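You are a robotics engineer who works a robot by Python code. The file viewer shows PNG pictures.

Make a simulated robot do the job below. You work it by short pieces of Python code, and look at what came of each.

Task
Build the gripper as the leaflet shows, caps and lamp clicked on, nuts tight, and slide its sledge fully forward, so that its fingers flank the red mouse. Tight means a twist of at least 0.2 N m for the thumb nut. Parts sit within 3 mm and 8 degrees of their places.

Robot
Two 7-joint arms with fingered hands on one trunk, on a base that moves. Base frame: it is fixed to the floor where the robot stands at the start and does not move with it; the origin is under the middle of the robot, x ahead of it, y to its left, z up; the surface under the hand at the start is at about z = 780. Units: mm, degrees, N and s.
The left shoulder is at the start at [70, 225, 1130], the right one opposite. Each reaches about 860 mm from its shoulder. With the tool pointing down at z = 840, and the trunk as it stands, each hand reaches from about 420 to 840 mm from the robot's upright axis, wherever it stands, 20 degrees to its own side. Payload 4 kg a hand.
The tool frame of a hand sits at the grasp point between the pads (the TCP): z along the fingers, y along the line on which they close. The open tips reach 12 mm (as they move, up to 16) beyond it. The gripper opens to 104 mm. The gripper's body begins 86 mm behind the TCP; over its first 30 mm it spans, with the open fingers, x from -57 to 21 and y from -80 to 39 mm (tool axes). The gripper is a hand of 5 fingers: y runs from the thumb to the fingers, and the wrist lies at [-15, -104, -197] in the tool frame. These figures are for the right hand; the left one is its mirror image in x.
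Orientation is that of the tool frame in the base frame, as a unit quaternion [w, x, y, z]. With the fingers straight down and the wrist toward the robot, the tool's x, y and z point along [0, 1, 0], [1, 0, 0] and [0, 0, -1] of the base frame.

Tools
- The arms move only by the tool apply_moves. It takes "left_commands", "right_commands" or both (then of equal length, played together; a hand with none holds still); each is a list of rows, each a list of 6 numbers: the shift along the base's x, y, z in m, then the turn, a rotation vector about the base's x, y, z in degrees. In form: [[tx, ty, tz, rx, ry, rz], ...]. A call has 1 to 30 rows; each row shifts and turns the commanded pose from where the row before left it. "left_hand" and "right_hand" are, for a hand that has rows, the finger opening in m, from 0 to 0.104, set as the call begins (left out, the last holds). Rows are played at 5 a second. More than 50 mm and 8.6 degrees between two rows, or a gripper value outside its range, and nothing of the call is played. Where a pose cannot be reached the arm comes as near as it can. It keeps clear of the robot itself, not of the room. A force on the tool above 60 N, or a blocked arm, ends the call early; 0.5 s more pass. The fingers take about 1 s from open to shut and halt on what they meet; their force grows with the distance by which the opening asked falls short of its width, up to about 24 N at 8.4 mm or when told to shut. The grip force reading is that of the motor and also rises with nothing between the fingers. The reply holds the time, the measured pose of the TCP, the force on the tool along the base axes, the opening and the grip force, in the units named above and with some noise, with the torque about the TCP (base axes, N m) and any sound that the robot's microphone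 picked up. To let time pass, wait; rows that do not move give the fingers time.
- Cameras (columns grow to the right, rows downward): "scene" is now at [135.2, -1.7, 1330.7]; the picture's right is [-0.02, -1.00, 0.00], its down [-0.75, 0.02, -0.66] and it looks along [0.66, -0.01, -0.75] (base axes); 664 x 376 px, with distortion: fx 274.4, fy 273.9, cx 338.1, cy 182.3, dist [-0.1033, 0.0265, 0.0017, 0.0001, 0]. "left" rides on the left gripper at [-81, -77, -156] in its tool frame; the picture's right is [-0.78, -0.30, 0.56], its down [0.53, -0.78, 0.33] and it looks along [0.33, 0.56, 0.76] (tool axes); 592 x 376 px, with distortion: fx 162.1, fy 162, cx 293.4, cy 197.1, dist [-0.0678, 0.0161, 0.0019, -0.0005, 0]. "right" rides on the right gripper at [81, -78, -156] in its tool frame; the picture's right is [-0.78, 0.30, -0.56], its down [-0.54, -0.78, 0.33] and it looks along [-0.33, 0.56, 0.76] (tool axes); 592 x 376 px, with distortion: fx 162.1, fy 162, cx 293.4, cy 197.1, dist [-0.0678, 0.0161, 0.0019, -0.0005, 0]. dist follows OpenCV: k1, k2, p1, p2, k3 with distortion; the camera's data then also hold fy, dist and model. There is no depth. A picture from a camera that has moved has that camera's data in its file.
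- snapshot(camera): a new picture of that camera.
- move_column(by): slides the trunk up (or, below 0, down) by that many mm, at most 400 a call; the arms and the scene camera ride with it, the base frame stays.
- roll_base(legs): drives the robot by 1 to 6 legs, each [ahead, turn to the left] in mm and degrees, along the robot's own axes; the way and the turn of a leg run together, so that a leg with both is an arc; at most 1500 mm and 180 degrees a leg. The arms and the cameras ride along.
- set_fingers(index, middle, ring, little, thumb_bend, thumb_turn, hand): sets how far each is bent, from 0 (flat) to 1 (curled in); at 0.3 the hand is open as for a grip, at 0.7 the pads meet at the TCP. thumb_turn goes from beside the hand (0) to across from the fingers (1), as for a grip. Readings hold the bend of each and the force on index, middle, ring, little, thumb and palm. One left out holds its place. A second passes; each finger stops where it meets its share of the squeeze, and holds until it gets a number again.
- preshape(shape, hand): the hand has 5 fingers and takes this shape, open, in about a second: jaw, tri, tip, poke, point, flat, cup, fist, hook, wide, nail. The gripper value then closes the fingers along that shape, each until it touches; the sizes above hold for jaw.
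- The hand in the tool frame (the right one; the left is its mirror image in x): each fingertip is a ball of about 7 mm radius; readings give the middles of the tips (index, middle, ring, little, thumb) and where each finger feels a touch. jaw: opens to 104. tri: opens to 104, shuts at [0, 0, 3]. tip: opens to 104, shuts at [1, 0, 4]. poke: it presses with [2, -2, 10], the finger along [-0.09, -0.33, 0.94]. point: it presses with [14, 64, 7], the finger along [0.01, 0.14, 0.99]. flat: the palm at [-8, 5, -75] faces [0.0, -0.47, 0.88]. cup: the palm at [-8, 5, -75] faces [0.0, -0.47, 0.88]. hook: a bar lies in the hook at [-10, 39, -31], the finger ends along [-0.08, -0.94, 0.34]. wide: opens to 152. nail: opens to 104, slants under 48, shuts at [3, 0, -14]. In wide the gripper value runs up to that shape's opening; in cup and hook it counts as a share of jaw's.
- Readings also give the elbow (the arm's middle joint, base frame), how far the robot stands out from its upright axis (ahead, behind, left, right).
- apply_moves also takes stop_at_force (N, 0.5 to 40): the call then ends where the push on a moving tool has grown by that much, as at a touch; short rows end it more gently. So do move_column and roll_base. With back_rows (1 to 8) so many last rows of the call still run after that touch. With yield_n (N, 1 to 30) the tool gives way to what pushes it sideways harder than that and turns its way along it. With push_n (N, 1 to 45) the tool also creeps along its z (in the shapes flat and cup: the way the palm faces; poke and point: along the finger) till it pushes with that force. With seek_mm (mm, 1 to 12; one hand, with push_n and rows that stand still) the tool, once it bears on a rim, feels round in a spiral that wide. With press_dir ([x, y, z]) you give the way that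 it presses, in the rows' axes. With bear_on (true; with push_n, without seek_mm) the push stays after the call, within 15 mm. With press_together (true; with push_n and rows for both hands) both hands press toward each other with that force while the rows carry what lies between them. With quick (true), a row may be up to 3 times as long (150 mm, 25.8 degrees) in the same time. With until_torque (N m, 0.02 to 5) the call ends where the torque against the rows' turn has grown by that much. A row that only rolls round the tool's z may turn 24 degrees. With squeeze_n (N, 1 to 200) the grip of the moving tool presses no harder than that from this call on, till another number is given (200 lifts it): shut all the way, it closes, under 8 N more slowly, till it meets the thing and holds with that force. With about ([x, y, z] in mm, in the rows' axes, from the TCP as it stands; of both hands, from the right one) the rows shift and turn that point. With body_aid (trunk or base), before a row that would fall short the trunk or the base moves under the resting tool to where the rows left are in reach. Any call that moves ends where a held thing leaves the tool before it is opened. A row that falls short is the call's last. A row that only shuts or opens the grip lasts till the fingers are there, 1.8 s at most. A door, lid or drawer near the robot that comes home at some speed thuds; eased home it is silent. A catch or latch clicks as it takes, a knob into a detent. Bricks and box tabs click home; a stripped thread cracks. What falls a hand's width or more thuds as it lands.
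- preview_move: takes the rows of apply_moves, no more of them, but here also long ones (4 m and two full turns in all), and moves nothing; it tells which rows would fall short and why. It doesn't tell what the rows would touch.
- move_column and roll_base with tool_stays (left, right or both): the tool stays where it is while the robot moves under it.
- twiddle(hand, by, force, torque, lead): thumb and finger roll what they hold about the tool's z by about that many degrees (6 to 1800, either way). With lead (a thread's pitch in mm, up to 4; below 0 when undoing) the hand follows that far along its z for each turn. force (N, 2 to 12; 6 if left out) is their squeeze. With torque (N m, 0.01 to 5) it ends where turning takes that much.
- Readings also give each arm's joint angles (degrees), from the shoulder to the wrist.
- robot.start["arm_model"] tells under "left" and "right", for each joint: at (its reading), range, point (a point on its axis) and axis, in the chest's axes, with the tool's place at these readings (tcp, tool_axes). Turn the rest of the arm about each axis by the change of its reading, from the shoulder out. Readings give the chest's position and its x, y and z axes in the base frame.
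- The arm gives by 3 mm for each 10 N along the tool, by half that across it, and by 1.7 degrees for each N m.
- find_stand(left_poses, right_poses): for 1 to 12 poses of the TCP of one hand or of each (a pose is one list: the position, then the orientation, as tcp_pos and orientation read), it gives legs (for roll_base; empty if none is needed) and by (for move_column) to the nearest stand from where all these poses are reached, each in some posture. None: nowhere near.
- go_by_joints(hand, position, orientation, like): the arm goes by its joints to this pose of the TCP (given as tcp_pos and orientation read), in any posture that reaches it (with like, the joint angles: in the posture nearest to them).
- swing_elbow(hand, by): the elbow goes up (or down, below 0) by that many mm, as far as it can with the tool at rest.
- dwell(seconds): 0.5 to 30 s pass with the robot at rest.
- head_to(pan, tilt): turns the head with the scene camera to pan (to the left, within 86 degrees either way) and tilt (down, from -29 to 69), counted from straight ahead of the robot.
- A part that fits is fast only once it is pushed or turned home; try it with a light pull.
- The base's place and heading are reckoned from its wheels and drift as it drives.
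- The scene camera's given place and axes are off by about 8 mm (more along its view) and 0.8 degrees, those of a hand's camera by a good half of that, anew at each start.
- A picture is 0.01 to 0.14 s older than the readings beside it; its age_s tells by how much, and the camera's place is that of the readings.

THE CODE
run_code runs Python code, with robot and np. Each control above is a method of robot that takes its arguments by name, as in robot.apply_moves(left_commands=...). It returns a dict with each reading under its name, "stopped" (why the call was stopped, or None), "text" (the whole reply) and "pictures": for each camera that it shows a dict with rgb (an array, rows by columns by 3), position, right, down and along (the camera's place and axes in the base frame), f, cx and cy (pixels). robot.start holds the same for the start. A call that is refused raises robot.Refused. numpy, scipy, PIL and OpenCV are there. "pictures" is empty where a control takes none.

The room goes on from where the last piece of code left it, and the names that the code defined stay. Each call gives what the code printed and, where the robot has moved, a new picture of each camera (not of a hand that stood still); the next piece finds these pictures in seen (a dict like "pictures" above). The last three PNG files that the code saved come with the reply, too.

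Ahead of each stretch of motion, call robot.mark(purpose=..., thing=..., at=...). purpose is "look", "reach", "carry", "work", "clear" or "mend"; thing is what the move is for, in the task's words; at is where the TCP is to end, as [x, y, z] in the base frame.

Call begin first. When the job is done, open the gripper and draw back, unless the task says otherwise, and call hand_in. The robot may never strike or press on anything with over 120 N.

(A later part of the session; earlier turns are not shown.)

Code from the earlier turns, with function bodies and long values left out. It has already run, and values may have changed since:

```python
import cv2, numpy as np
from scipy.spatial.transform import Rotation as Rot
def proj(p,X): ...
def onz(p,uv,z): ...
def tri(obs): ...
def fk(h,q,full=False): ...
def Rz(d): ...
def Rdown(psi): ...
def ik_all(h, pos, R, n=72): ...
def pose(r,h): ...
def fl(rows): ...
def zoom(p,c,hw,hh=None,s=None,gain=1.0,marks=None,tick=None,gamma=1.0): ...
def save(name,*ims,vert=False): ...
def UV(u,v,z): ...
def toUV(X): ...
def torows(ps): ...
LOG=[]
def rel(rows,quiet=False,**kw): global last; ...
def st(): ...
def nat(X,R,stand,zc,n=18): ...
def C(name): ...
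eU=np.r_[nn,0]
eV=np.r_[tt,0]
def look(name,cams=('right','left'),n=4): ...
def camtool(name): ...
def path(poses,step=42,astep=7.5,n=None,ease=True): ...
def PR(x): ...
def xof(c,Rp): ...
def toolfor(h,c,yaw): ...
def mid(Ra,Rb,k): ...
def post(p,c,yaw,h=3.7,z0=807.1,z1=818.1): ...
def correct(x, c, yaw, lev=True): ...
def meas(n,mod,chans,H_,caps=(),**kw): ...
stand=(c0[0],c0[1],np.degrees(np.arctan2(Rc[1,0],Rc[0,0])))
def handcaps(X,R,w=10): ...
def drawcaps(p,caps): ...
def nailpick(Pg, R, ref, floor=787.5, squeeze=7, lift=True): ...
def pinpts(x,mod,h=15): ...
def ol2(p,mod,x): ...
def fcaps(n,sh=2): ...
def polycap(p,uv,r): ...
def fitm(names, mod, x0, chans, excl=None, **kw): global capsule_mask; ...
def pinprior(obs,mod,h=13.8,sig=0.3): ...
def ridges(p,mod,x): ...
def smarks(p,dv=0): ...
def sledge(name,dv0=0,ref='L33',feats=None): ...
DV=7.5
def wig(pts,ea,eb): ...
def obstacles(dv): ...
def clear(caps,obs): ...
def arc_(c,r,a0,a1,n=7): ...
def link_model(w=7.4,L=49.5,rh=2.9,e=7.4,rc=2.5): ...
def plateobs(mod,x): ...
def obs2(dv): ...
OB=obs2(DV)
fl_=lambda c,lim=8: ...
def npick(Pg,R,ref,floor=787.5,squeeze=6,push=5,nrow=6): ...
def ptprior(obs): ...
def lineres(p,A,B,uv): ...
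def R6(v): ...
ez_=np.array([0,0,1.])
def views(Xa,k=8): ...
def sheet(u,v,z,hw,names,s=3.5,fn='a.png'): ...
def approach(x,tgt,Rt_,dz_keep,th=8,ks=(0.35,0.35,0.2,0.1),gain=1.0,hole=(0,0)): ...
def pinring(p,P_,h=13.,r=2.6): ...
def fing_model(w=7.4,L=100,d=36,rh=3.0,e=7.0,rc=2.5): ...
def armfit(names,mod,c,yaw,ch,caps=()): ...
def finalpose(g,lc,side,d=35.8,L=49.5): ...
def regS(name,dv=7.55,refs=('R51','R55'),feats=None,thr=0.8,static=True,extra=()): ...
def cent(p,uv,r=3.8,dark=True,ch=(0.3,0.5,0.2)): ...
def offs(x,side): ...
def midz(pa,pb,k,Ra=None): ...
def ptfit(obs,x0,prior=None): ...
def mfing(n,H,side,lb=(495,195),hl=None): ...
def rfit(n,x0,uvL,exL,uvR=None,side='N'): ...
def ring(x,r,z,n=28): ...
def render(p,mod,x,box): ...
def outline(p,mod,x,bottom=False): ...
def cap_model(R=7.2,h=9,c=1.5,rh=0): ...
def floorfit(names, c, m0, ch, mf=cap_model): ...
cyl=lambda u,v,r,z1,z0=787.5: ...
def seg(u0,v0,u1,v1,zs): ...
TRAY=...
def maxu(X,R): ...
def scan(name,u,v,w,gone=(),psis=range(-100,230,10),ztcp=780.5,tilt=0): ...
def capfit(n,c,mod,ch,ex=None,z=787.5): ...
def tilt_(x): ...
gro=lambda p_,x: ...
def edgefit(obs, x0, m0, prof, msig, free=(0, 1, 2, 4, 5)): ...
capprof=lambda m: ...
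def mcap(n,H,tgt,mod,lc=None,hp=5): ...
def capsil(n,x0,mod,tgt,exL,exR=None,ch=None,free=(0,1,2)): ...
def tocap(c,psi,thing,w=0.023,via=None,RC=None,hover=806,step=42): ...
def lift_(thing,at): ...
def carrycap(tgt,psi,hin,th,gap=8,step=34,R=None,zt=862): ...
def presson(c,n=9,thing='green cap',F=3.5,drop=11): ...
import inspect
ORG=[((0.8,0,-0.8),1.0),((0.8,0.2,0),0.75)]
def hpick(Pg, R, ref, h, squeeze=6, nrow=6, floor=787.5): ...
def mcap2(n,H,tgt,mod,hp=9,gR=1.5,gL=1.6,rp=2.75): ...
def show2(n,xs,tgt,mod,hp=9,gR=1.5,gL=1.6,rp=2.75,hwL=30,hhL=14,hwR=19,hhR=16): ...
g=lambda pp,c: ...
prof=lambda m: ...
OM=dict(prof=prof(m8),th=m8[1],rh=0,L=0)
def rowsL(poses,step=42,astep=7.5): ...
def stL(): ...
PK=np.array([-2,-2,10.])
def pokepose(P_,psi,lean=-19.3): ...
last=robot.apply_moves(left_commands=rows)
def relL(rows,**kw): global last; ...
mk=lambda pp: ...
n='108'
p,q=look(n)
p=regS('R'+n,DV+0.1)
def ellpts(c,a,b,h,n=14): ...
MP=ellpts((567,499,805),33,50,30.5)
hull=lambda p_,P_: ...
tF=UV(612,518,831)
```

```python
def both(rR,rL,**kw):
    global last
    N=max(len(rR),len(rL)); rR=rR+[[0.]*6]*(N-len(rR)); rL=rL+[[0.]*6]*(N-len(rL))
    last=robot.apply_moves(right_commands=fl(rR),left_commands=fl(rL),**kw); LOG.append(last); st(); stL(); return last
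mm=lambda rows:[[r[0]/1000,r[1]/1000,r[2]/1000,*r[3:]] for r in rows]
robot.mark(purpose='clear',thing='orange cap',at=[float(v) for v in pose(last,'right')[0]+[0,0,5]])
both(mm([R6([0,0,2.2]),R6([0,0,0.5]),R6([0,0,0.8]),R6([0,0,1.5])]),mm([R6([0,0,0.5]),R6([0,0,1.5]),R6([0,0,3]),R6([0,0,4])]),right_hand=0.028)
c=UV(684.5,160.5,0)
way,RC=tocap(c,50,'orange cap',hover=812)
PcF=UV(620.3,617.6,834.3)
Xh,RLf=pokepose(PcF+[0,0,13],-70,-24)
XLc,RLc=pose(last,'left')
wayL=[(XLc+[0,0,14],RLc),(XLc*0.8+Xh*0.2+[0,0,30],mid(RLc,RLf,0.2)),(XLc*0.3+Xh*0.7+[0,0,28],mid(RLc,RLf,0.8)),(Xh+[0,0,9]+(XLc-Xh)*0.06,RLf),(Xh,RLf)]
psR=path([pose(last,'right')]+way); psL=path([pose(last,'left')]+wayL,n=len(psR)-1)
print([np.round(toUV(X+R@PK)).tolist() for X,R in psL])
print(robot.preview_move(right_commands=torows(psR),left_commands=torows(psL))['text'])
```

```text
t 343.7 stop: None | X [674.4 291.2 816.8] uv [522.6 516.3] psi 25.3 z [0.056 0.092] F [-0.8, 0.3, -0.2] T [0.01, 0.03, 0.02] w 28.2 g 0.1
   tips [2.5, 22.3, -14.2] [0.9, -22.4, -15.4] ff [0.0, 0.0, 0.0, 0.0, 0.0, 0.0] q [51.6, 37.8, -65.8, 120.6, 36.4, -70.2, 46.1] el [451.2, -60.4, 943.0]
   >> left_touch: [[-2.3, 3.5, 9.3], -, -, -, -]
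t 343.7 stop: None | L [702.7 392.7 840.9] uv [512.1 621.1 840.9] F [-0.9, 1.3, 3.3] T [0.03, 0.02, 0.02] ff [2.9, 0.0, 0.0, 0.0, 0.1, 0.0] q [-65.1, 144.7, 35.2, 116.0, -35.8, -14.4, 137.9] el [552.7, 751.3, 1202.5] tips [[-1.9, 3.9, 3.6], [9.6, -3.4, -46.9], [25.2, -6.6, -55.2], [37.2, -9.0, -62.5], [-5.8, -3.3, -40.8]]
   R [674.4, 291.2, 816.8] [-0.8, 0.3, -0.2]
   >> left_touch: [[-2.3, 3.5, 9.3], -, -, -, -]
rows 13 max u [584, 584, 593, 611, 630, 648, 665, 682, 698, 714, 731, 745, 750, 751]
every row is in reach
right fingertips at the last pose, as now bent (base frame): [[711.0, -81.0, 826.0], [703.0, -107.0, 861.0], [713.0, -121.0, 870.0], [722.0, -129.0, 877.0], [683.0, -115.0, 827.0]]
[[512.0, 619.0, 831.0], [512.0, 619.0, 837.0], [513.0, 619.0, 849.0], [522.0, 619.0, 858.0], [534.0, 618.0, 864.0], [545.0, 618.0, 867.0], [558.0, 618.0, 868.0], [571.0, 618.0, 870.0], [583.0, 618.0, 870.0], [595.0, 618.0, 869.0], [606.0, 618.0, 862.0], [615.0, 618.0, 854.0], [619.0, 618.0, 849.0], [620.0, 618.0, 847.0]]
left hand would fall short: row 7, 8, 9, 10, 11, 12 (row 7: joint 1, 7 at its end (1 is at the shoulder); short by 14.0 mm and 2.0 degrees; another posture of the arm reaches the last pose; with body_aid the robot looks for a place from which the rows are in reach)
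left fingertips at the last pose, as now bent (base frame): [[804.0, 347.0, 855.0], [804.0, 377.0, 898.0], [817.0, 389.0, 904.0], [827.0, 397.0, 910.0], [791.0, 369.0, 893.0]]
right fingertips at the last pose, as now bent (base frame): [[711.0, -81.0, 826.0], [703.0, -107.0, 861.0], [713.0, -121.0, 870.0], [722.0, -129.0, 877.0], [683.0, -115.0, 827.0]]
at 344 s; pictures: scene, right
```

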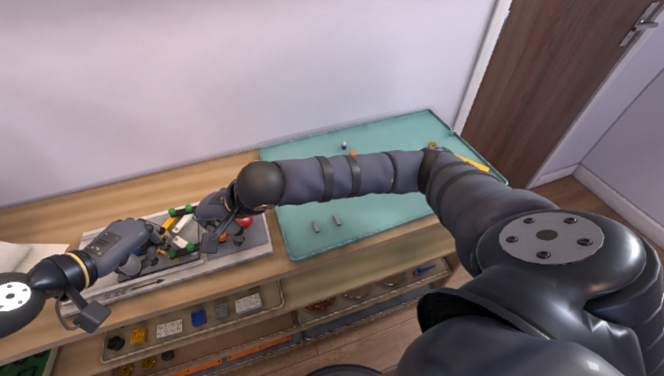

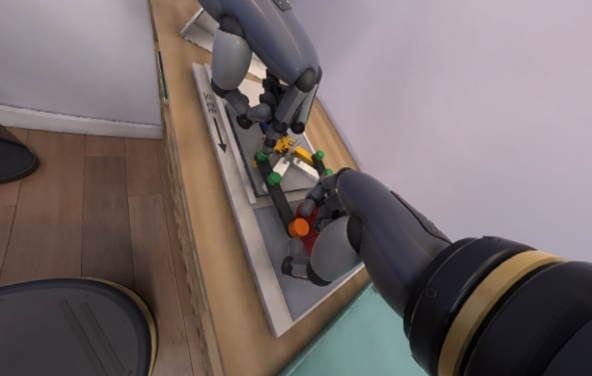

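```python
for ps_,ln in ((-60,-19),(-50,-19),(-50,-28),(-40,-19),(-40,-28),(-30,-24)):
    Xh,RLf=pokepose(PcF+[0,0,13],ps_,ln)
    wayL=[(XLc+[0,0,14],RLc),(XLc*0.8+Xh*0.2+[0,0,30],mid(RLc,RLf,0.2)),(XLc*0.3+Xh*0.7+[0,0,28],mid(RLc,RLf,0.8)),(Xh+[0,0,9]+(XLc-Xh)*0.06,RLf),(Xh,RLf)]
    psL=path([pose(last,'left')]+wayL,n=13)
    print(ps_,ln,robot.preview_move(left_commands=torows(psL)+[[0,0,-0.02,0,0,0]])['text'].split('\n')[0][:200],np.round(toUV(Xh+RLf@[-81,-77,-156])))
print(robot.start['arm_model']['left']['range'])
```

```text
-60 -19 left hand would fall short: row 8, 9, 10, 11, 12, 14 (row 8: joint 1, 2 at its end (1 is at the shoulder); short by 7.0 mm and 0.0 degrees; another posture of the arm reaches the last pose; with body_ [473. 634. 980.]
-50 -19 left hand would fall short: row 8, 9, 10, 11, 12, 14 (row 8: joint 1, 2 at its end (1 is at the shoulder); short by 7.0 mm and 1.0 degrees; another posture of the arm reaches the last pose; with body_ [473. 608. 980.]
-50 -28 left hand would fall short: row 8, 9, 10, 11, 12, 14 (row 8: joint 1, 2 at its end (1 is at the shoulder); short by 4.0 mm and 0.0 degrees; another posture of the arm reaches the last pose; with body_ [456. 618. 959.]
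-40 -19 left hand would fall short: row 8, 9, 10, 11, 12, 14 (row 8: joint 1, 2 at its end (1 is at the shoulder); short by 8.0 mm and 2.0 degrees; another posture of the arm reaches the last pose; with body_ [477. 583. 980.]
-40 -28 left hand would fall short: row 8, 9, 10, 11, 12, 14 (row 8: joint 1, 2 at its end (1 is at the shoulder); short by 5.0 mm and 1.0 degrees; another posture of the arm reaches the last pose; with body_ [458. 589. 959.]
-30 -24 left hand would fall short: row 8, 9, 10, 11, 12, 14 (row 8: joint 1, 2 at its end (1 is at the shoulder); short by 10.0 mm and 3.0 degrees; another posture of the arm reaches the last pose; with body [474. 560. 968.]
[[-66.0, 170.0], [-23.0, 147.0], [-147.0, 147.0], [2.0, 144.0], [-164.0, 164.0], [-115.0, 115.0], [-172.0, 172.0]]
at 344 s; pictures: scene
```

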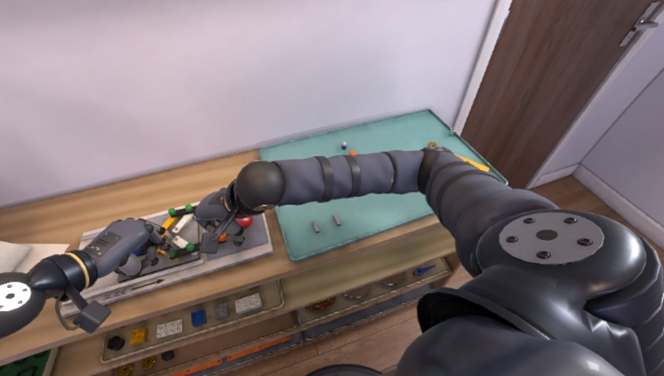

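```python
Rb=Rz(stand[2]); zc=1110
def iks(hand,X,R,n=24):
    s=ik_all(hand,Rb.T@(np.array(X,float)-[stand[0],stand[1],zc]),Rb.T@R,n)
    for q_,e,m in sorted(s,key=lambda a:a[1][2]): print('  ',np.round(q_).astype(int),'elbow',np.round(Rb@e+[stand[0],stand[1],zc]),'uv',np.round(toUV(Rb@e+[stand[0],stand[1],zc])[:2]),'m',round(m))
print('now'); iks('left',XLc+[0,0,25],RLc)
Xh,RLf=pokepose(PcF+[0,0,13],-60,-22); print('far'); iks('left',Xh,RLf)
print([k for k in last if 'chest' in k],last['chest_position'] if 'chest_position' in last else '')
```

```text
now
   [ 20  -1  -3 117  41 -93 -33] elbow [409. 573. 806.] uv [173. 683.] m 22
   [  20   -1   -3  117 -139   93  147] elbow [409. 573. 806.] uv [173. 683.] m 22
   [ 21  11 -12 117  48 -84 -24] elbow [421. 640. 815.] uv [160. 749.] m 27
   [  21   11  -12  117 -132   84  156] elbow [421. 640. 815.] uv [160. 749.] m 16
   [  20  -14    5  117   33 -101  -44] elbow [402. 506. 815.] uv [191. 618.] m 9
   [  20  -14    5  117 -147  101  136] elbow [402. 506. 815.] uv [191. 618.] m 9
   [ 25  23 -21 117  54 -74 -15] elbow [436. 702. 840.] uv [151. 812.] m 27
   [  25   23  -21  117 -126   74  165] elbow [436. 702. 840.] uv [151. 812.] m 7
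   [ 32  34 -33 117  58 -63  -7] elbow [454. 754. 881.] uv [149. 867.] m 27
   [ 42  43 -48 117  61 -51   0] elbow [473. 793. 933.] uv [152. 911.] m 27
   [ 57  50 -68 117  63 -40   9] elbow [492. 817. 994.] uv [162. 940.] m 27
   [  57   50  -68  117 -117   40 -171] elbow [492. 817. 994.] uv [162. 940.] m 1
   [ 77  52 -91 117  61 -28  20] elbow [ 510.  823. 1060.] uv [176. 952.] m 27
   [  77   52  -91  117 -119   28 -160] elbow [ 510.  823. 1060.] uv [176. 952.] m 12
   [  96   50 -115  117   50  -17   40] elbow [ 525.  812. 1125.] uv [194. 948.] m 27
   [  96   50 -115  117 -130   17 -140] elbow [ 525.  812. 1125.] uv [194. 948.] m 27
   [ 111   43 -134  117    9  -10   89] elbow [ 537.  784. 1186.] uv [216. 926.] m 13
far
   [ 32  -3  -5  93  41 -81 -39] elbow [469. 556. 841.] uv [235. 689.] m 20
   [  32   -3   -5   93 -139   81  141] elbow [469. 556. 841.] uv [235. 689.] m 20
   [ 32 -14   6  93  32 -87 -48] elbow [460. 501. 848.] uv [247. 634.] m 9
   [  32  -14    6   93 -148   87  132] elbow [460. 501. 848.] uv [247. 634.] m 9
   [ 34   7 -16  93  50 -73 -31] elbow [481. 611. 848.] uv [226. 744.] m 30
   [  34    7  -16   93 -130   73  149] elbow [481. 611. 848.] uv [226. 744.] m 23
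   [ 38  17 -27  93  57 -64 -24] elbow [495. 662. 869.] uv [221. 797.] m 40
   [  38   17  -27   93 -123   64  156] elbow [495. 662. 869.] uv [221. 797.] m 16
   [ 44  26 -40  93  64 -54 -18] elbow [511. 705. 903.] uv [220. 842.] m 49
   [  44   26  -40   93 -116   54  162] elbow [511. 705. 903.] uv [220. 842.] m 10
   [ 53  33 -56  93  70 -44 -12] elbow [528. 737. 947.] uv [224. 878.] m 51
   [  53   33  -56   93 -110   44  168] elbow [528. 737. 947.] uv [224. 878.] m 4
   [ 65  37 -73  93  76 -33  -7] elbow [544. 756. 998.] uv [232. 902.] m 51
   [ 78  39 -92  93  82 -22  -2] elbow [ 558.  761. 1052.] uv [243. 912.] m 51
   [  91   37 -110   93   88  -11    2] elbow [ 569.  751. 1107.] uv [257. 907.] m 37
   [ 102   32 -127   93 -163   -1  -97] elbow [ 577.  728. 1158.] uv [273. 888.] m 1
   [ 102   32 -127   93   17    1   83] elbow [ 577.  728. 1158.] uv [273. 888.] m 20
   [ 110   24 -142   93  -88  -11 -162] elbow [ 581.  692. 1202.] uv [290. 856.] m 5
   [ 110   24 -142   93   92   11   18] elbow [ 581.  692. 1202.] uv [290. 856.] m 5
['chest position', 'chest axes']
at 344 s; pictures: none, as the robot has not moved
```

```python
for ps_,ln in ((-60,-33),(-60,-38),(-70,-33),(-70,-38),(-52,-35)):
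    Xh,RLf=pokepose(PcF+[0,0,13],ps_,ln)
    wayL=[(XLc+[0,0,14],RLc),(XLc*0.8+Xh*0.2+[0,0,30],mid(RLc,RLf,0.3)),(XLc*0.3+Xh*0.7+[0,0,28],mid(RLc,RLf,0.9)),(Xh+[0,0,9]+(XLc-Xh)*0.06,RLf),(Xh,RLf)]
    psL=path([pose(last,'left')]+wayL,n=13)
    print(ps_,ln,robot.preview_move(left_commands=torows(psL)+[[0,0,-0.02,0,0,0]])['text'].split('\n')[0][:400],np.round(toUV(Xh+RLf@[-81,-77,-156])))
print(last['chest position'])
def flipmargin(X,R,zc):
    s=ik_all('left',Rb.T@(np.array(X,float)-[stand[0],stand[1],zc]),Rb.T@R,360)
    s=[(round(m,1),np.round(q_).astype(int).tolist()) for q_,e,m in s if q_[1]>100 and q_[0]<0]
    return max(s) if s else None
for zc_ in (1110,1080,1050):
    for ps_,ln in ((-60,-22),(-60,-30)):
        Xh,RLf=pokepose(PcF+[0,0,-5],ps_,ln); print(zc_,ps_,ln,flipmargin(Xh,RLf,zc_))
```

```text
-60 -33 left hand would fall short: row 8, 9, 10, 11, 12, 14 (row 8: joint 1, 2, 7 at its end (1 is at the shoulder); short by 7.0 mm and 1.0 degrees; another posture of the arm reaches the last pose; with body_aid the robot looks for a place from which the rows are in reach) [451. 652. 946.]
-60 -38 left hand would fall short: row 8, 9, 10, 11, 12, 14 (row 8: joint 1, 2, 7 at its end (1 is at the shoulder); short by 8.0 mm and 2.0 degrees; another posture of the arm reaches the last pose; with body_aid the robot looks for a place from which the rows are in reach) [445. 657. 932.]
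-70 -33 left hand would fall short: row 6, 7, 8, 9, 10, 11, 12, 14 (row 6: joint 1, 7 at its end (1 is at the shoulder); short by 13.0 mm and 3.0 degrees; another posture of the arm reaches the last pose; with body_aid the robot looks for a place from which the rows are in reach) [460. 681. 946.]
-70 -38 left hand would fall short: row 6, 7, 8, 9, 10, 11, 12, 14 (row 6: joint 1, 7 at its end (1 is at the shoulder); short by 12.0 mm and 3.0 degrees; another posture of the arm reaches the last pose; with body_aid the robot looks for a place from which the rows are in reach) [454. 687. 932.]
-52 -35 left hand would fall short: row 8, 9, 10, 11, 12, 14 (row 8: joint 1, 2 at its end (1 is at the shoulder); short by 5.0 mm and 1.0 degrees; another posture of the arm reaches the last pose; with body_aid the robot looks for a place from which the rows are in reach) [445. 630. 940.]
[193.9, 374.2, 1104.5]
1110 -60 -22 None
1110 -60 -30 None
1080 -60 -22 None
1080 -60 -30 None
1050 -60 -22 None
1050 -60 -30 None
at 344 s; pictures: scene
```

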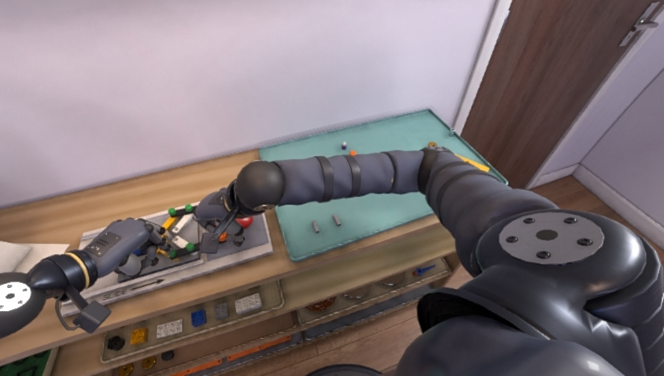

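```python
Xh,RLf=pokepose(PcF+[0,0,13],-58,-21)
for Xr in ([600,590,885.],[590,570,885.],[575,560,885.]):
    Xr=np.array(Xr); W=Xr+RLf@[15,-104,-197]; S=np.array([stand[0],stand[1],1104.5])+Rb@[69.8,225,0]; E=S+Rb@[0,330,0]
    print(np.round(toUV(Xr)),'wrist to lateral elbow',round(np.linalg.norm(W-E)))
Xr=np.array([590,570,885.])
wayL=[(XLc+[0,0,14],RLc),(XLc*0.85+Xr*0.15+[0,0,30],RLc),(XLc*0.4+Xr*0.6+[0,0,18],mid(RLc,RLf,0.6)),(Xr,RLf)]
psL=path([pose(last,'left')]+wayL,n=len(psR)-1)
print([np.round(toUV(X+R@PK)).tolist() for X,R in psL])
print(robot.preview_move(right_commands=torows(psR),left_commands=torows(psL))['text'])
iks('left',Xr,RLf)
```

```text
[345. 768. 885.] wrist to lateral elbow 292
[343. 745. 885.] wrist to lateral elbow 298
[332. 731. 885.] wrist to lateral elbow 295
[[512.0, 619.0, 831.0], [512.0, 619.0, 842.0], [504.0, 624.0, 858.0], [487.0, 637.0, 867.0], [472.0, 648.0, 870.0], [455.0, 660.0, 873.0], [438.0, 673.0, 874.0], [421.0, 686.0, 875.0], [404.0, 698.0, 875.0], [387.0, 710.0, 875.0], [370.0, 722.0, 875.0], [354.0, 735.0, 875.0], [345.0, 741.0, 875.0], [343.0, 743.0, 875.0]]
every row is in reach
left fingertips at the last pose, as now bent (base frame): [[591.0, 564.0, 882.0], [587.0, 592.0, 927.0], [597.0, 606.0, 933.0], [605.0, 616.0, 939.0], [576.0, 582.0, 922.0]]
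right fingertips at the last pose, as now bent (base frame): [[711.0, -81.0, 826.0], [703.0, -107.0, 861.0], [713.0, -121.0, 870.0], [722.0, -129.0, 877.0], [683.0, -115.0, 827.0]]
   [   8    5   33  136   68 -114  -38] elbow [345. 628. 788.] uv [ 94. 710.] m 1
   [   8    5   33  136 -112  114  142] elbow [345. 628. 788.] uv [ 94. 710.] m 1
   [   1   17   28  136   74 -101  -34] elbow [312. 694. 797.] uv [ 38. 760.] m 8
   [   1   17   28  136 -106  101  146] elbow [312. 694. 797.] uv [ 38. 760.] m 8
   [ -5  29  24 136  79 -87 -30] elbow [285. 759. 825.] uv [-10. 811.] m 8
   [  -5   29   24  136 -101   87  150] elbow [285. 759. 825.] uv [-10. 811.] m 8
   [-12  42  21 136  84 -73 -28] elbow [267. 817. 869.] uv [-48. 859.] m 8
   [-12  42  21 136 -96  73 152] elbow [267. 817. 869.] uv [-48. 859.] m 8
   [-18  54  19 136  88 -59 -27] elbow [260. 866. 926.] uv [-72. 901.] m 8
   [-18  54  19 136 -92  59 153] elbow [260. 866. 926.] uv [-72. 901.] m 8
   [-28  67  21 136  93 -44 -27] elbow [263. 900. 993.] uv [-82. 934.] m 8
   [-28  67  21 136 -87  44 153] elbow [263. 900. 993.] uv [-82. 934.] m 8
   [-50  79  36 136  99 -30 -30] elbow [ 277.  919. 1064.] uv [-76. 957.] m 8
   [-50  79  36 136 -81  30 150] elbow [ 277.  919. 1064.] uv [-76. 957.] m 8
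   [ 130  101 -144  136   99  -30  -30] elbow [ 277.  919. 1064.] uv [-76. 957.] m 3
   [ 130  101 -144  136  -81   30  150] elbow [ 277.  919. 1064.] uv [-76. 957.] m 3
   [ 36  97 -58 136 114 -16 -40] elbow [ 300.  920. 1136.] uv [-55. 966.] m 8
   [ 36  97 -58 136 -66  16 140] elbow [ 300.  920. 1136.] uv [-55. 966.] m 8
   [ -5 108 -24 136  -3   7  80] elbow [ 331.  905. 1203.] uv [-20. 963.] m 8
   [ 109  -20  126  136  -69 -114 -167] elbow [ 572.  468. 1203.] uv [363. 644.] m 1
   [109 -20 126 136 111 114  13] elbow [ 572.  468. 1203.] uv [363. 644.] m 1
   [ 120  -12  136  136  -75 -100 -171] elbow [ 565.  516. 1260.] uv [339. 686.] m 1
   [120 -12 136 136 105 100   9] elbow [ 565.  516. 1260.] uv [339. 686.] m 8
   [ -17  121  -19  136 -115  -16 -164] elbow [ 368.  873. 1260.] uv [ 26. 947.] m 8
   [-17 121 -19 136  65  16  16] elbow [ 368.  873. 1260.] uv [ 26. 947.] m 8
   [-25 133 -20 136  80  30   5] elbow [ 408.  827. 1304.] uv [ 80. 918.] m 8
   [129  -1 143 136 100  86   5] elbow [ 547.  574. 1304.] uv [301. 734.] m 4
   [-31 146 -22 136  87  44   2] elbow [ 448.  770. 1332.] uv [138. 880.] m 1
at 344 s; pictures: scene
```

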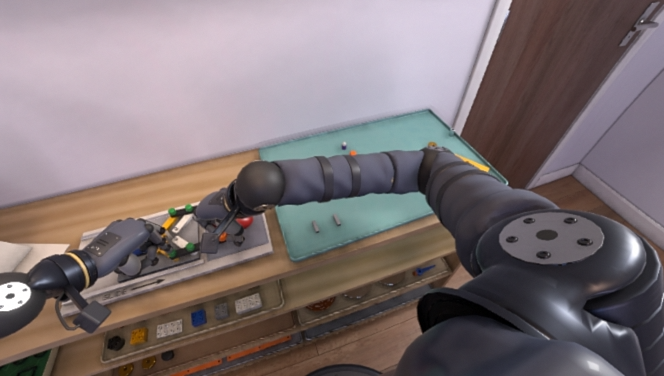

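```python
robot.mark(purpose='reach',thing='orange cap',at=[float(v) for v in way[-1][0]-[0,0,29]])
both(torows(psR),torows(psL),right_hand=0.028)
n='109'; look(n); x=capfit(n,c,cap_model(9.45,13.3,1.9),ORG)
p=C('R'+n); save('a.png',zoom(p,proj(p,x[:3])+[10,0],40,30,gain=1.3,marks=outline(p,OM,x)))
q=C('L'+n); save('b.png',zoom(q,proj(q,UV(560,580,820)),70,60,s=7,gain=1.3))
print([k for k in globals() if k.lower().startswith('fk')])
```

```text
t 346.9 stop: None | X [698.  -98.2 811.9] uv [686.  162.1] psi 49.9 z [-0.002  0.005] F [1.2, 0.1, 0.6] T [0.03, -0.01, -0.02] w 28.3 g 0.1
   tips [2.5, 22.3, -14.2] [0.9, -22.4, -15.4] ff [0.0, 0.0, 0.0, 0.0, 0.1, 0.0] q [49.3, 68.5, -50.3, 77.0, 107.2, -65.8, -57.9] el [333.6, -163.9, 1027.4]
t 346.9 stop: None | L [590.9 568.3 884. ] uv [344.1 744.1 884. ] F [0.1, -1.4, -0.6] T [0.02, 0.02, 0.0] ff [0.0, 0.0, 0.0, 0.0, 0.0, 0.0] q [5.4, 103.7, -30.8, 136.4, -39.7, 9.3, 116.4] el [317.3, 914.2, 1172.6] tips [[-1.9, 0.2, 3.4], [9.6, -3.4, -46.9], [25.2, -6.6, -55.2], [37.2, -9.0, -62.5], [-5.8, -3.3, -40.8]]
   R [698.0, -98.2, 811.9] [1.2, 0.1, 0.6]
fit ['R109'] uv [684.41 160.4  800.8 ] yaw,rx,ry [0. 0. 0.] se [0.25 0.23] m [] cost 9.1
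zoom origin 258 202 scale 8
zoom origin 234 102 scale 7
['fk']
at 347 s; pictures: scene, right, left, a.png, b.png
```

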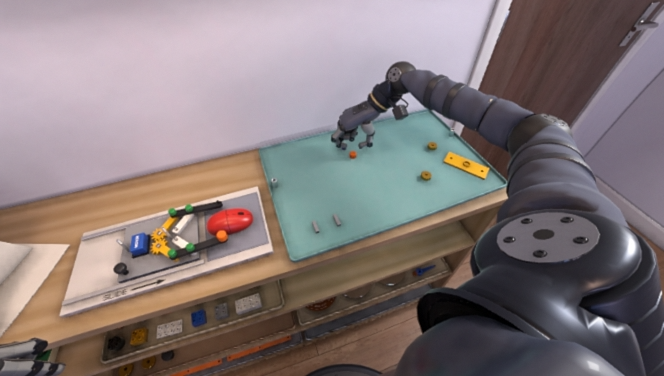

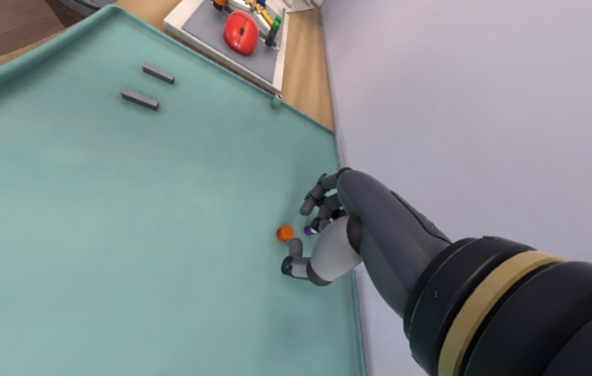

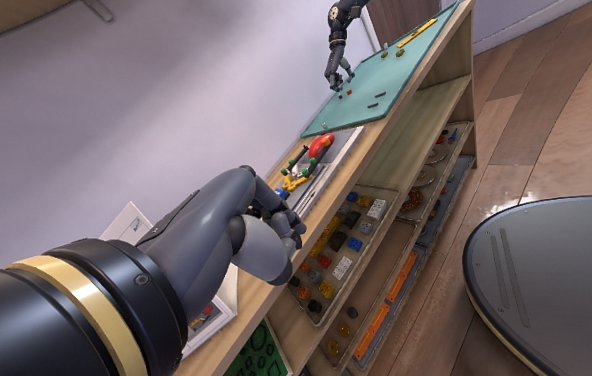

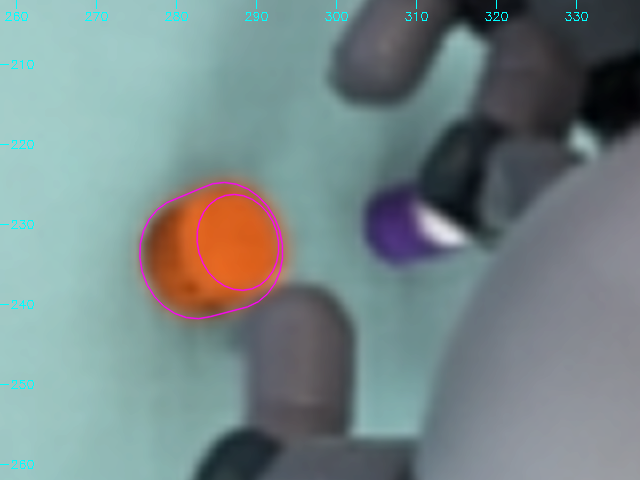

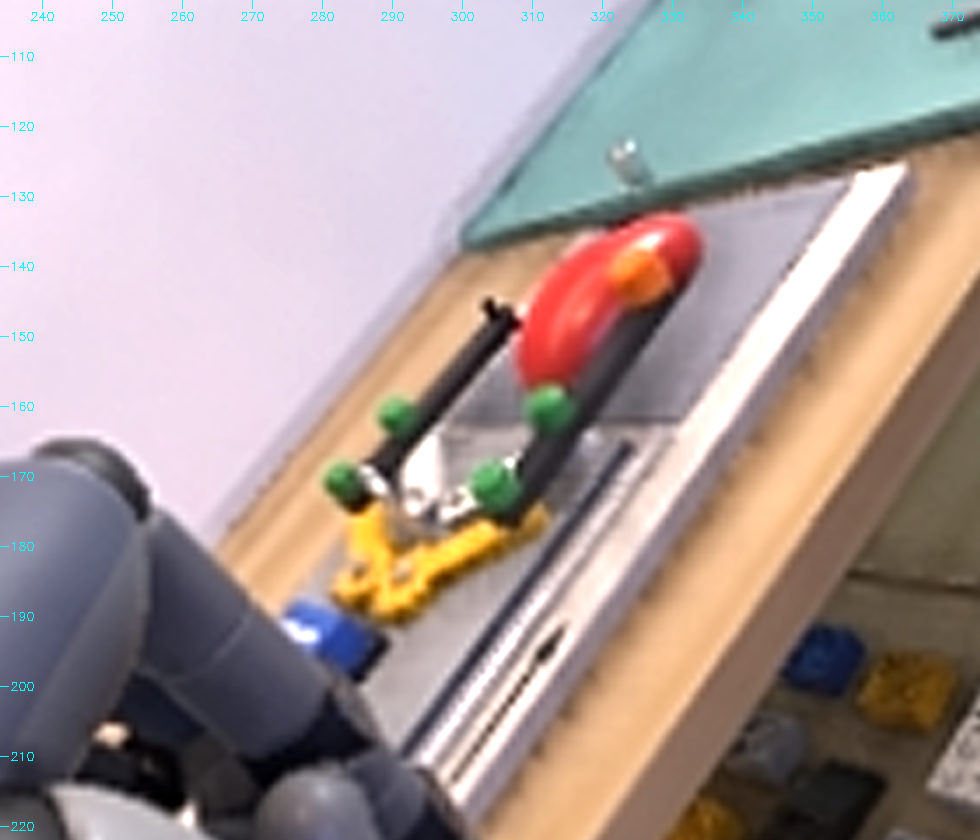

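```python
q0=np.array(last['left_joint angles']); O=np.array([stand[0],stand[1],last['chest position'][2]])
def sim(q1,N=10):
    for t in np.linspace(0,1,N+1):
        r=fk('left',q0+(q1-q0)*t); X=Rb@r[0]+O; R=Rb@r[1]
        print('  ',np.round(toUV(X+R@PK)),'z',np.round([R[:,2]@eU,R[:,2]@eV,R[2,2]],2),'cam',np.round(toUV(X+R@[-81,-77,-156])))
for P_ in (UV(420,705,885),UV(570,640,890)):
    Xv,_=pokepose(P_,-58,-21)
    s=ik_all('left',Rb.T@(Xv-O),Rb.T@RLf,48)
    s=[a for a in s if a[0][1]<80 and a[0][5]<0 and 960<a[1][2]+O[2]<1040 and a[0][4]>0]
    for q_,e,m in s: print(np.round(q_),np.round(Rb@e+O),round(m))
    if s: sim(s[len(s)//2][0])
```

```text
[ 17.  63. -20. 130.  78. -48. -10.] [367. 877. 964.] 14
[ 24.  69. -30. 130.  80. -41.  -8.] [371. 891. 998.] 14
[ 37.  75. -46. 130.  81. -35.  -6.] [ 377.  899. 1033.] 14
   [342. 740. 875.] z [ 0.29 -0.22 -0.93] cam [ 191.  755. 1003.]
   [373. 742. 895.] z [ 0.41 -0.23 -0.88] cam [ 207.  751. 1003.]
   [400. 750. 911.] z [ 0.51 -0.21 -0.83] cam [ 224.  748. 1004.]
   [421. 761. 921.] z [ 0.57 -0.17 -0.8 ] cam [ 241.  745. 1004.]
   [436. 772. 924.] z [ 0.59 -0.13 -0.8 ] cam [ 257.  743. 1004.]
   [445. 780. 920.] z [ 0.58 -0.09 -0.81] cam [ 269.  741. 1003.]
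   [449. 781. 912.] z [ 0.55 -0.07 -0.84] cam [ 278.  738. 1002.]
   [448. 773. 901.] z [ 0.49 -0.08 -0.87] cam [ 282.  733. 1002.]
   [443. 758. 891.] z [ 0.42 -0.1  -0.9 ] cam [ 282.  728. 1004.]
   [433. 734. 885.] z [ 0.35 -0.15 -0.92] cam [ 277.  723. 1007.]
   [420. 705. 885.] z [ 0.29 -0.21 -0.93] cam [ 269.  719. 1013.]
[ 58.  44. -58. 107.  70. -45.   0.] [513. 791. 982.] 37
[ 65.  47. -68. 107.  72. -40.   3.] [ 518.  800. 1011.] 37
   [342. 740. 875.] z [ 0.29 -0.22 -0.93] cam [ 191.  755. 1003.]
   [384. 755. 893.] z [ 0.43 -0.24 -0.87] cam [216. 760. 999.]
   [421. 772. 907.] z [ 0.54 -0.22 -0.81] cam [244. 763. 995.]
   [454. 787. 913.] z [ 0.61 -0.2  -0.77] cam [273. 764. 992.]
   [483. 795. 913.] z [ 0.63 -0.17 -0.76] cam [303. 761. 990.]
   [509. 795. 908.] z [ 0.63 -0.15 -0.76] cam [332. 754. 989.]
   [532. 782. 900.] z [ 0.59 -0.15 -0.79] cam [359. 742. 989.]
   [551. 758. 892.] z [ 0.53 -0.17 -0.83] cam [382. 724. 991.]
   [565. 725. 887.] z [ 0.46 -0.19 -0.87] cam [400. 703. 997.]
   [571. 684. 886.] z [ 0.37 -0.21 -0.9 ] cam [ 413.  679. 1006.]
   [570. 640. 890.] z [ 0.29 -0.21 -0.93] cam [ 419.  654. 1018.]
at 347 s; pictures: none, as the robot has not moved
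```

```python
save('a.png',zoom(C('R87'),(210,50),110,50,s=6,gain=1.1),zoom(C('R98'),(230,40),110,40,s=6,gain=1.1),vert=True)
for k,uv in (('R98',(276,72)),('R98',(183,16))):
    print(k,np.round(toUV(onz(C(k),uv,783))))
print(np.round(toUV(onz(C('L1'),(430,267),783))), np.round(toUV(tri([(C('L1'),(430,267)),(C('L1a'),(392,160))])[0])),np.round(toUV(onz(C('L1a'),(392,160),783))),np.round(toUV(onz(C('L1a'),(429,104),783))))
```

```text
zoom origin 100 0 scale 6
zoom origin 120 0 scale 6
R98 [654. 879. 783.]
R98 [474. 941. 783.]
[471. 934. 783.] [469. 938. 788.] [472. 939. 783.] [651. 872. 783.]
at 347 s; pictures: a.png
```

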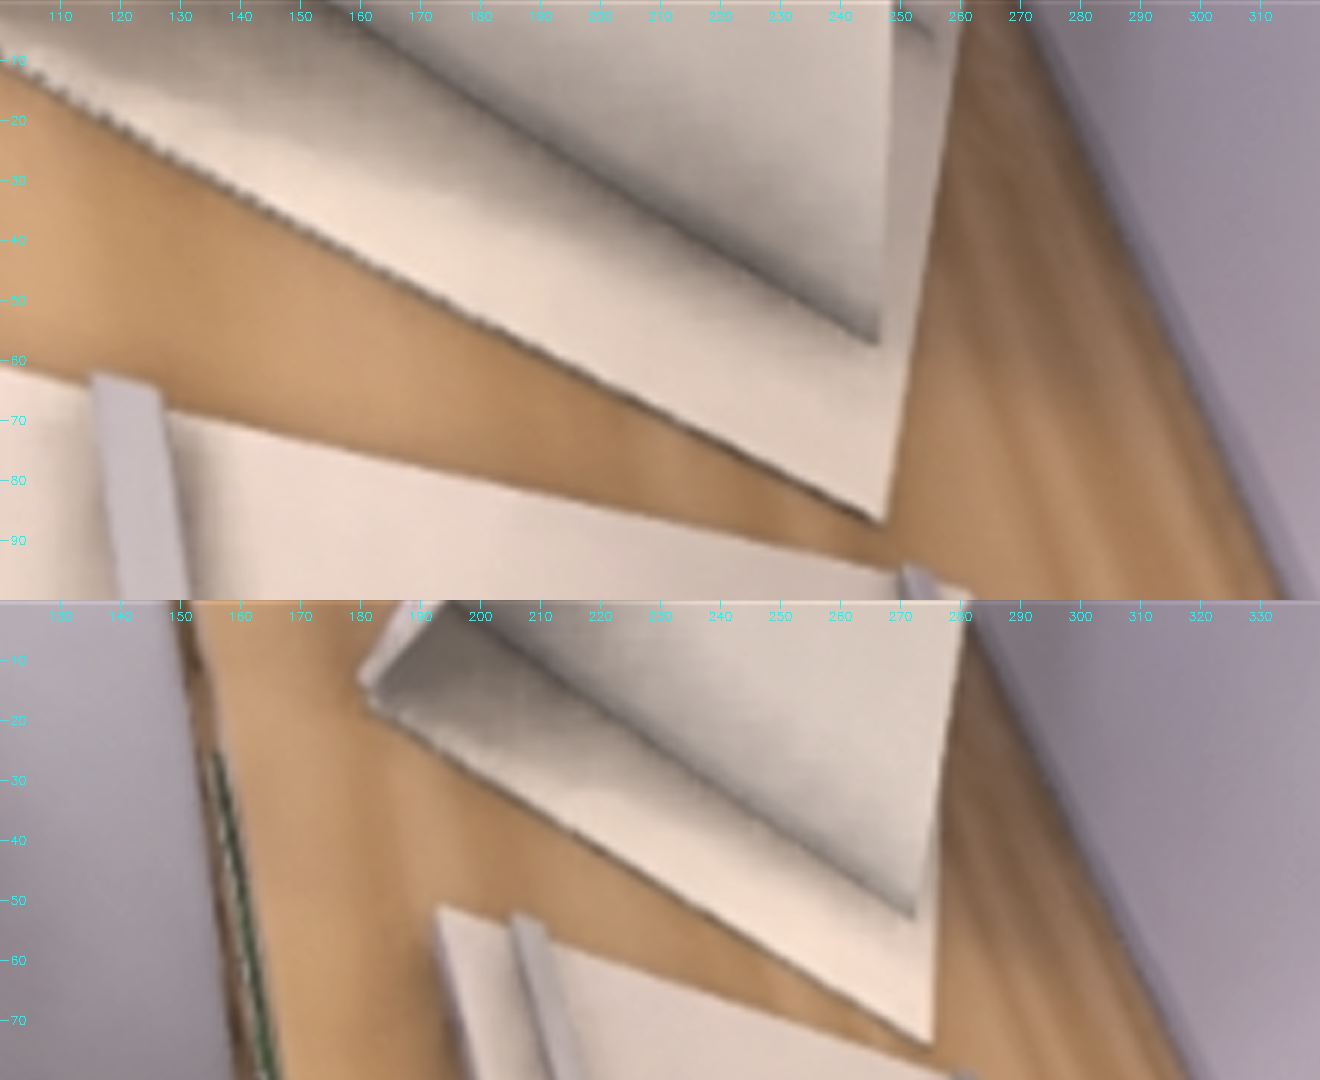

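```python
Xv,_=pokepose(UV(440,695,892),-58,-21)
s=ik_all('left',Rb.T@(Xv-O),Rb.T@RLf,48)
s=[a for a in s if a[0][1]<80 and a[0][5]<0 and 960<a[1][2]+O[2]<1010 and a[0][4]>0]; ql=s[0][0]; print(np.round(ql))
qt=Rot.from_matrix(RLf).as_quat(); qt=[float(qt[3]),float(qt[0]),float(qt[1]),float(qt[2])]
Xh,RLf=pokepose(PcF+[0,0,13],-58,-21)
robot.mark(purpose='reach',thing='green cap on the far black finger (hold it down)',at=[float(v) for v in Xh-[0,0,14]])
try:
    last=robot.go_by_joints(hand='left',position=[float(v) for v in Xv],orientation=qt,like=[float(v) for v in ql]); LOG.append(last); stL()
    wayL=[(Xv*0.35+Xh*0.65+[0,0,16],RLf),(Xh+[0,0,12]+(Xv-Xh)*[0.06,0.06,0],RLf),(Xh,RLf)]
    ps,rows=rowsL(wayL); print([np.round(toUV(X+R@PK)).tolist() for X,R in ps])
    t_=robot.preview_move(left_commands=rows)['text']; print(t_)
    if t_.startswith('every row'):
        last=robot.apply_moves(left_commands=rows); LOG.append(last); stL()
        n='110'; q,=look(n,cams=('left',))
        XL,RLm=pose(last,'left'); tipL=XL+RLm@np.array(last['left_fingertips'][0]); print('index tip',np.round(toUV(tipL),1))
        save('a.png',zoom(q,proj(q,PcF+[0,0,10]),30,24,gain=1.3,marks=[proj(q,tipL),proj(q,PcF)]),zoom(q,proj(q,tF),30,24,gain=1.6,gamma=0.8,marks=pinring(q,tF,8,2.6)))
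except robot.Refused as e: print('refused',e)
```

```text
[ 28.  62. -29. 128.  76. -48.  -6.]
t 350.1 stop: None | L [664.1 490.3 901. ] uv [440.6 698.  901. ] F [0.1, -0.5, 0.1] T [0.01, 0.01, -0.01] ff [0.0, 0.0, 0.1, 0.0, 0.1, 0.0] q [27.6, 62.1, -28.8, 128.5, 76.3, -48.3, -5.5] el [392.8, 870.0, 967.8] tips [[-1.9, 0.2, 3.4], [9.6, -3.4, -46.9], [25.2, -6.6, -55.2], [37.2, -9.0, -62.5], [-5.8, -3.3, -40.8]]
   R [698.3, -98.2, 811.9] [0.9, -0.1, -0.7]
[[441.0, 695.0, 891.0], [459.0, 687.0, 891.0], [496.0, 671.0, 888.0], [532.0, 656.0, 883.0], [568.0, 640.0, 877.0], [603.0, 625.0, 863.0], [617.0, 619.0, 852.0], [620.0, 618.0, 847.0]]
every row is in reach
left fingertips at the last pose, as now bent (base frame): [[801.0, 351.0, 856.0], [799.0, 375.0, 901.0], [810.0, 388.0, 907.0], [817.0, 398.0, 913.0], [788.0, 364.0, 896.0]]
t 351.8 stop: None | L [803.6 353.3 858. ] uv [620.4 621.1 858. ] F [-0.5, 0.6, 0.4] T [-0.02, 0.03, 0.0] ff [0.0, 0.0, 0.0, 0.0, 0.0, 0.0] q [46.6, 27.8, -45.0, 93.8, 62.0, -52.1, -11.8] el [518.8, 713.4, 916.4] tips [[-1.9, 0.2, 3.4], [9.6, -3.4, -46.9], [25.2, -6.6, -55.2], [37.2, -9.0, -62.5], [-5.8, -3.3, -40.8]]
   R [698.3, -98.3, 812.0] [-0.4, 0.0, 0.2]
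index tip [620.4 618.7 854.9]
zoom origin 276 207 scale 11
zoom origin 328 150 scale 11
at 352 s; pictures: scene, left, a.png
```

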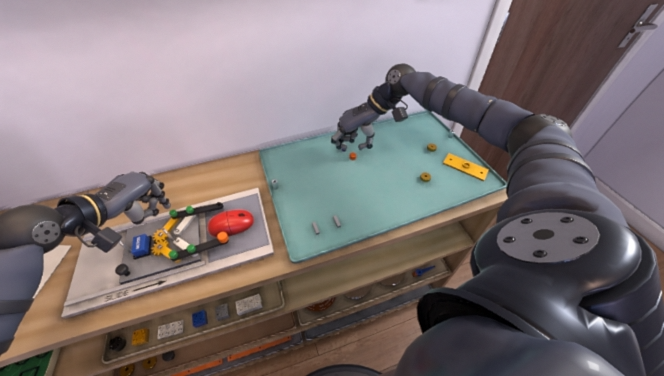

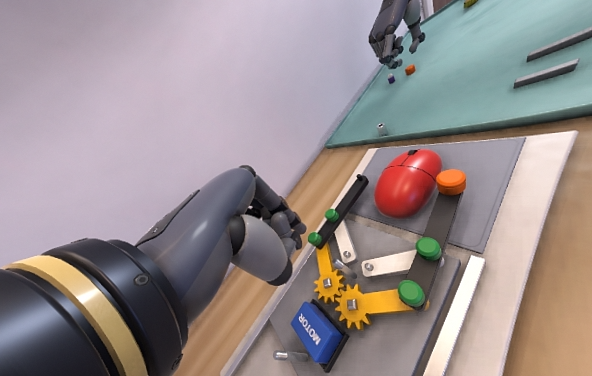

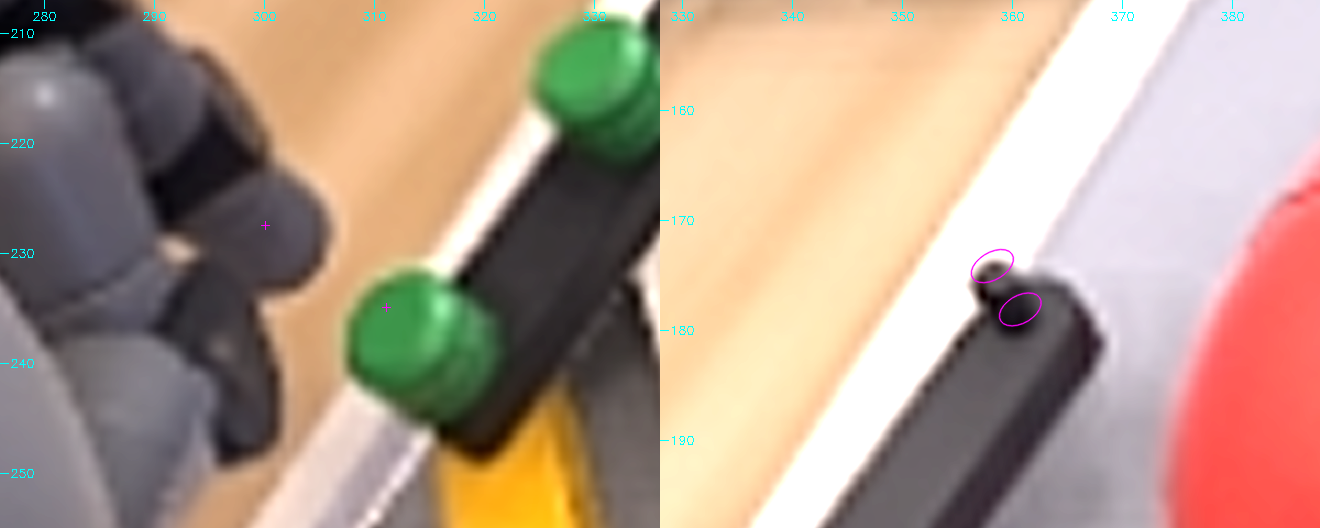

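```python
q=regS('L110',DV+0.1)
XLm,RLm=camtool('L110') if 'left' in inspect.getsource(camtool) or True else None
tipc=XLm+RLm@np.array(last['left_fingertips'][0]); capc=onz(q,(312.2,237.2),834.0); print(np.round(toUV(tipc),1),np.round(toUV(capc),1))
```

```text
reg L110 n 7 inl 6 med 0.30 d [ 0.58 -1.08  0.05 -0.02 -0.03 -0.05]
   err [0.32 0.14 0.13 0.1  0.47 0.52 0.3 ]
[630.7 624.2 853.3] [618.  618.3 834. ]
at 352 s; pictures: none, as the robot has not moved
```

```python
ball=onz(q,(300.2,227.6),855.0); d=capc-ball; print(np.round(toUV(ball),1),np.round([d@eU,d@eV],1))
c_=np.clip(d@eU,-3,3)*0.7*eU+np.clip(d@eV,-3,3)*0.7*eV
relL([R6(c_*0.6-4*ez_),R6(c_*0.4-4*ez_),R6(-3*ez_)]+[R6(-2*ez_)]*4,stop_at_force=2.5)
if last['stopped']:
    robot.mark(purpose='work',thing='green cap on the far black finger (hold it down)',at=[float(v) for v in pose(last,'left')[0]-[0,0,2]])
    relL([[0]*6]*5,push_n=15,press_dir=[0,0,-1],bear_on=True)
n='111'; q,=look(n,cams=('left',)); q=regS('L111',DV+0.1)
save('a.png',zoom(q,proj(q,PcF+[0,0,10]),30,24,gain=1.3,marks=[proj(q,PcF)]),zoom(q,proj(q,tF),16,13,gain=1.6,gamma=0.8,marks=pinring(q,tF,8,2.6)))
```

```text
[621.1 617.9 855. ] [-3.   0.4]
t 354.0 stop: stopped in row 7 (left hand): the force on the tool changed by as much as was asked; the commanded pose now lies on the row's line, as far along as the tool got | L [800.8 353.3 842.4] uv [617.8 620.1 842.4] F [0.5, -0.2, 0.7] T [-0.01, -0.01, -0.03] ff [1.3, 0.1, 0.0, 0.1, 0.1, 0.1] q [44.8, 28.0, -45.4, 93.7, 61.2, -50.3, -12.5] el [510.2, 718.4, 905.2] tips [[-2.2, 0.9, 2.6], [9.6, -3.4, -46.9], [25.2, -6.6, -55.2], [37.2, -9.0, -62.5], [-5.8, -3.3, -40.8]]
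   R [698.1, -98.2, 811.9] [1.0, -0.1, 0.6]
   >> left_touch: [[-3.1, 0.5, 9.4], -, -, -, -]
   >> stopped in row 7 (left hand): the force on the tool changed by as much as was asked; the commanded pose now lies on the row's line, as far along as the tool got
t 355.2 stop: None | L [800.5 353.4 840.9] uv [617.4 620.  840.9] F [-0.7, 1.7, 15.2] T [-0.09, 0.02, 0.01] ff [14.8, 0.1, 0.1, 0.1, 0.0, 0.0] q [44.3, 27.8, -45.2, 93.2, 61.6, -49.1, -13.5] el [511.3, 716.3, 907.1] tips [[-2.5, -0.3, 3.3], [9.6, -3.4, -46.9], [25.2, -6.6, -55.2], [37.2, -9.0, -62.5], [-5.8, -3.3, -40.8]]
   R [696.1, -99.9, 813.9] [0.0, -0.1, 0.7]
   >> left_still pressing with: 15
   >> left_touch: [[-4.3, 3.4, 10.1], -, -, -, -]
reg L111 n 7 inl 6 med 0.28 d [ 0.6  -0.96  0.07 -0.   -0.03 -0.06]
   err [0.32 0.12 0.22 0.11 0.28 0.71 0.35]
zoom origin 265 201 scale 11
zoom origin 335 154 scale 21
at 355 s; pictures: scene, left, a.png
```

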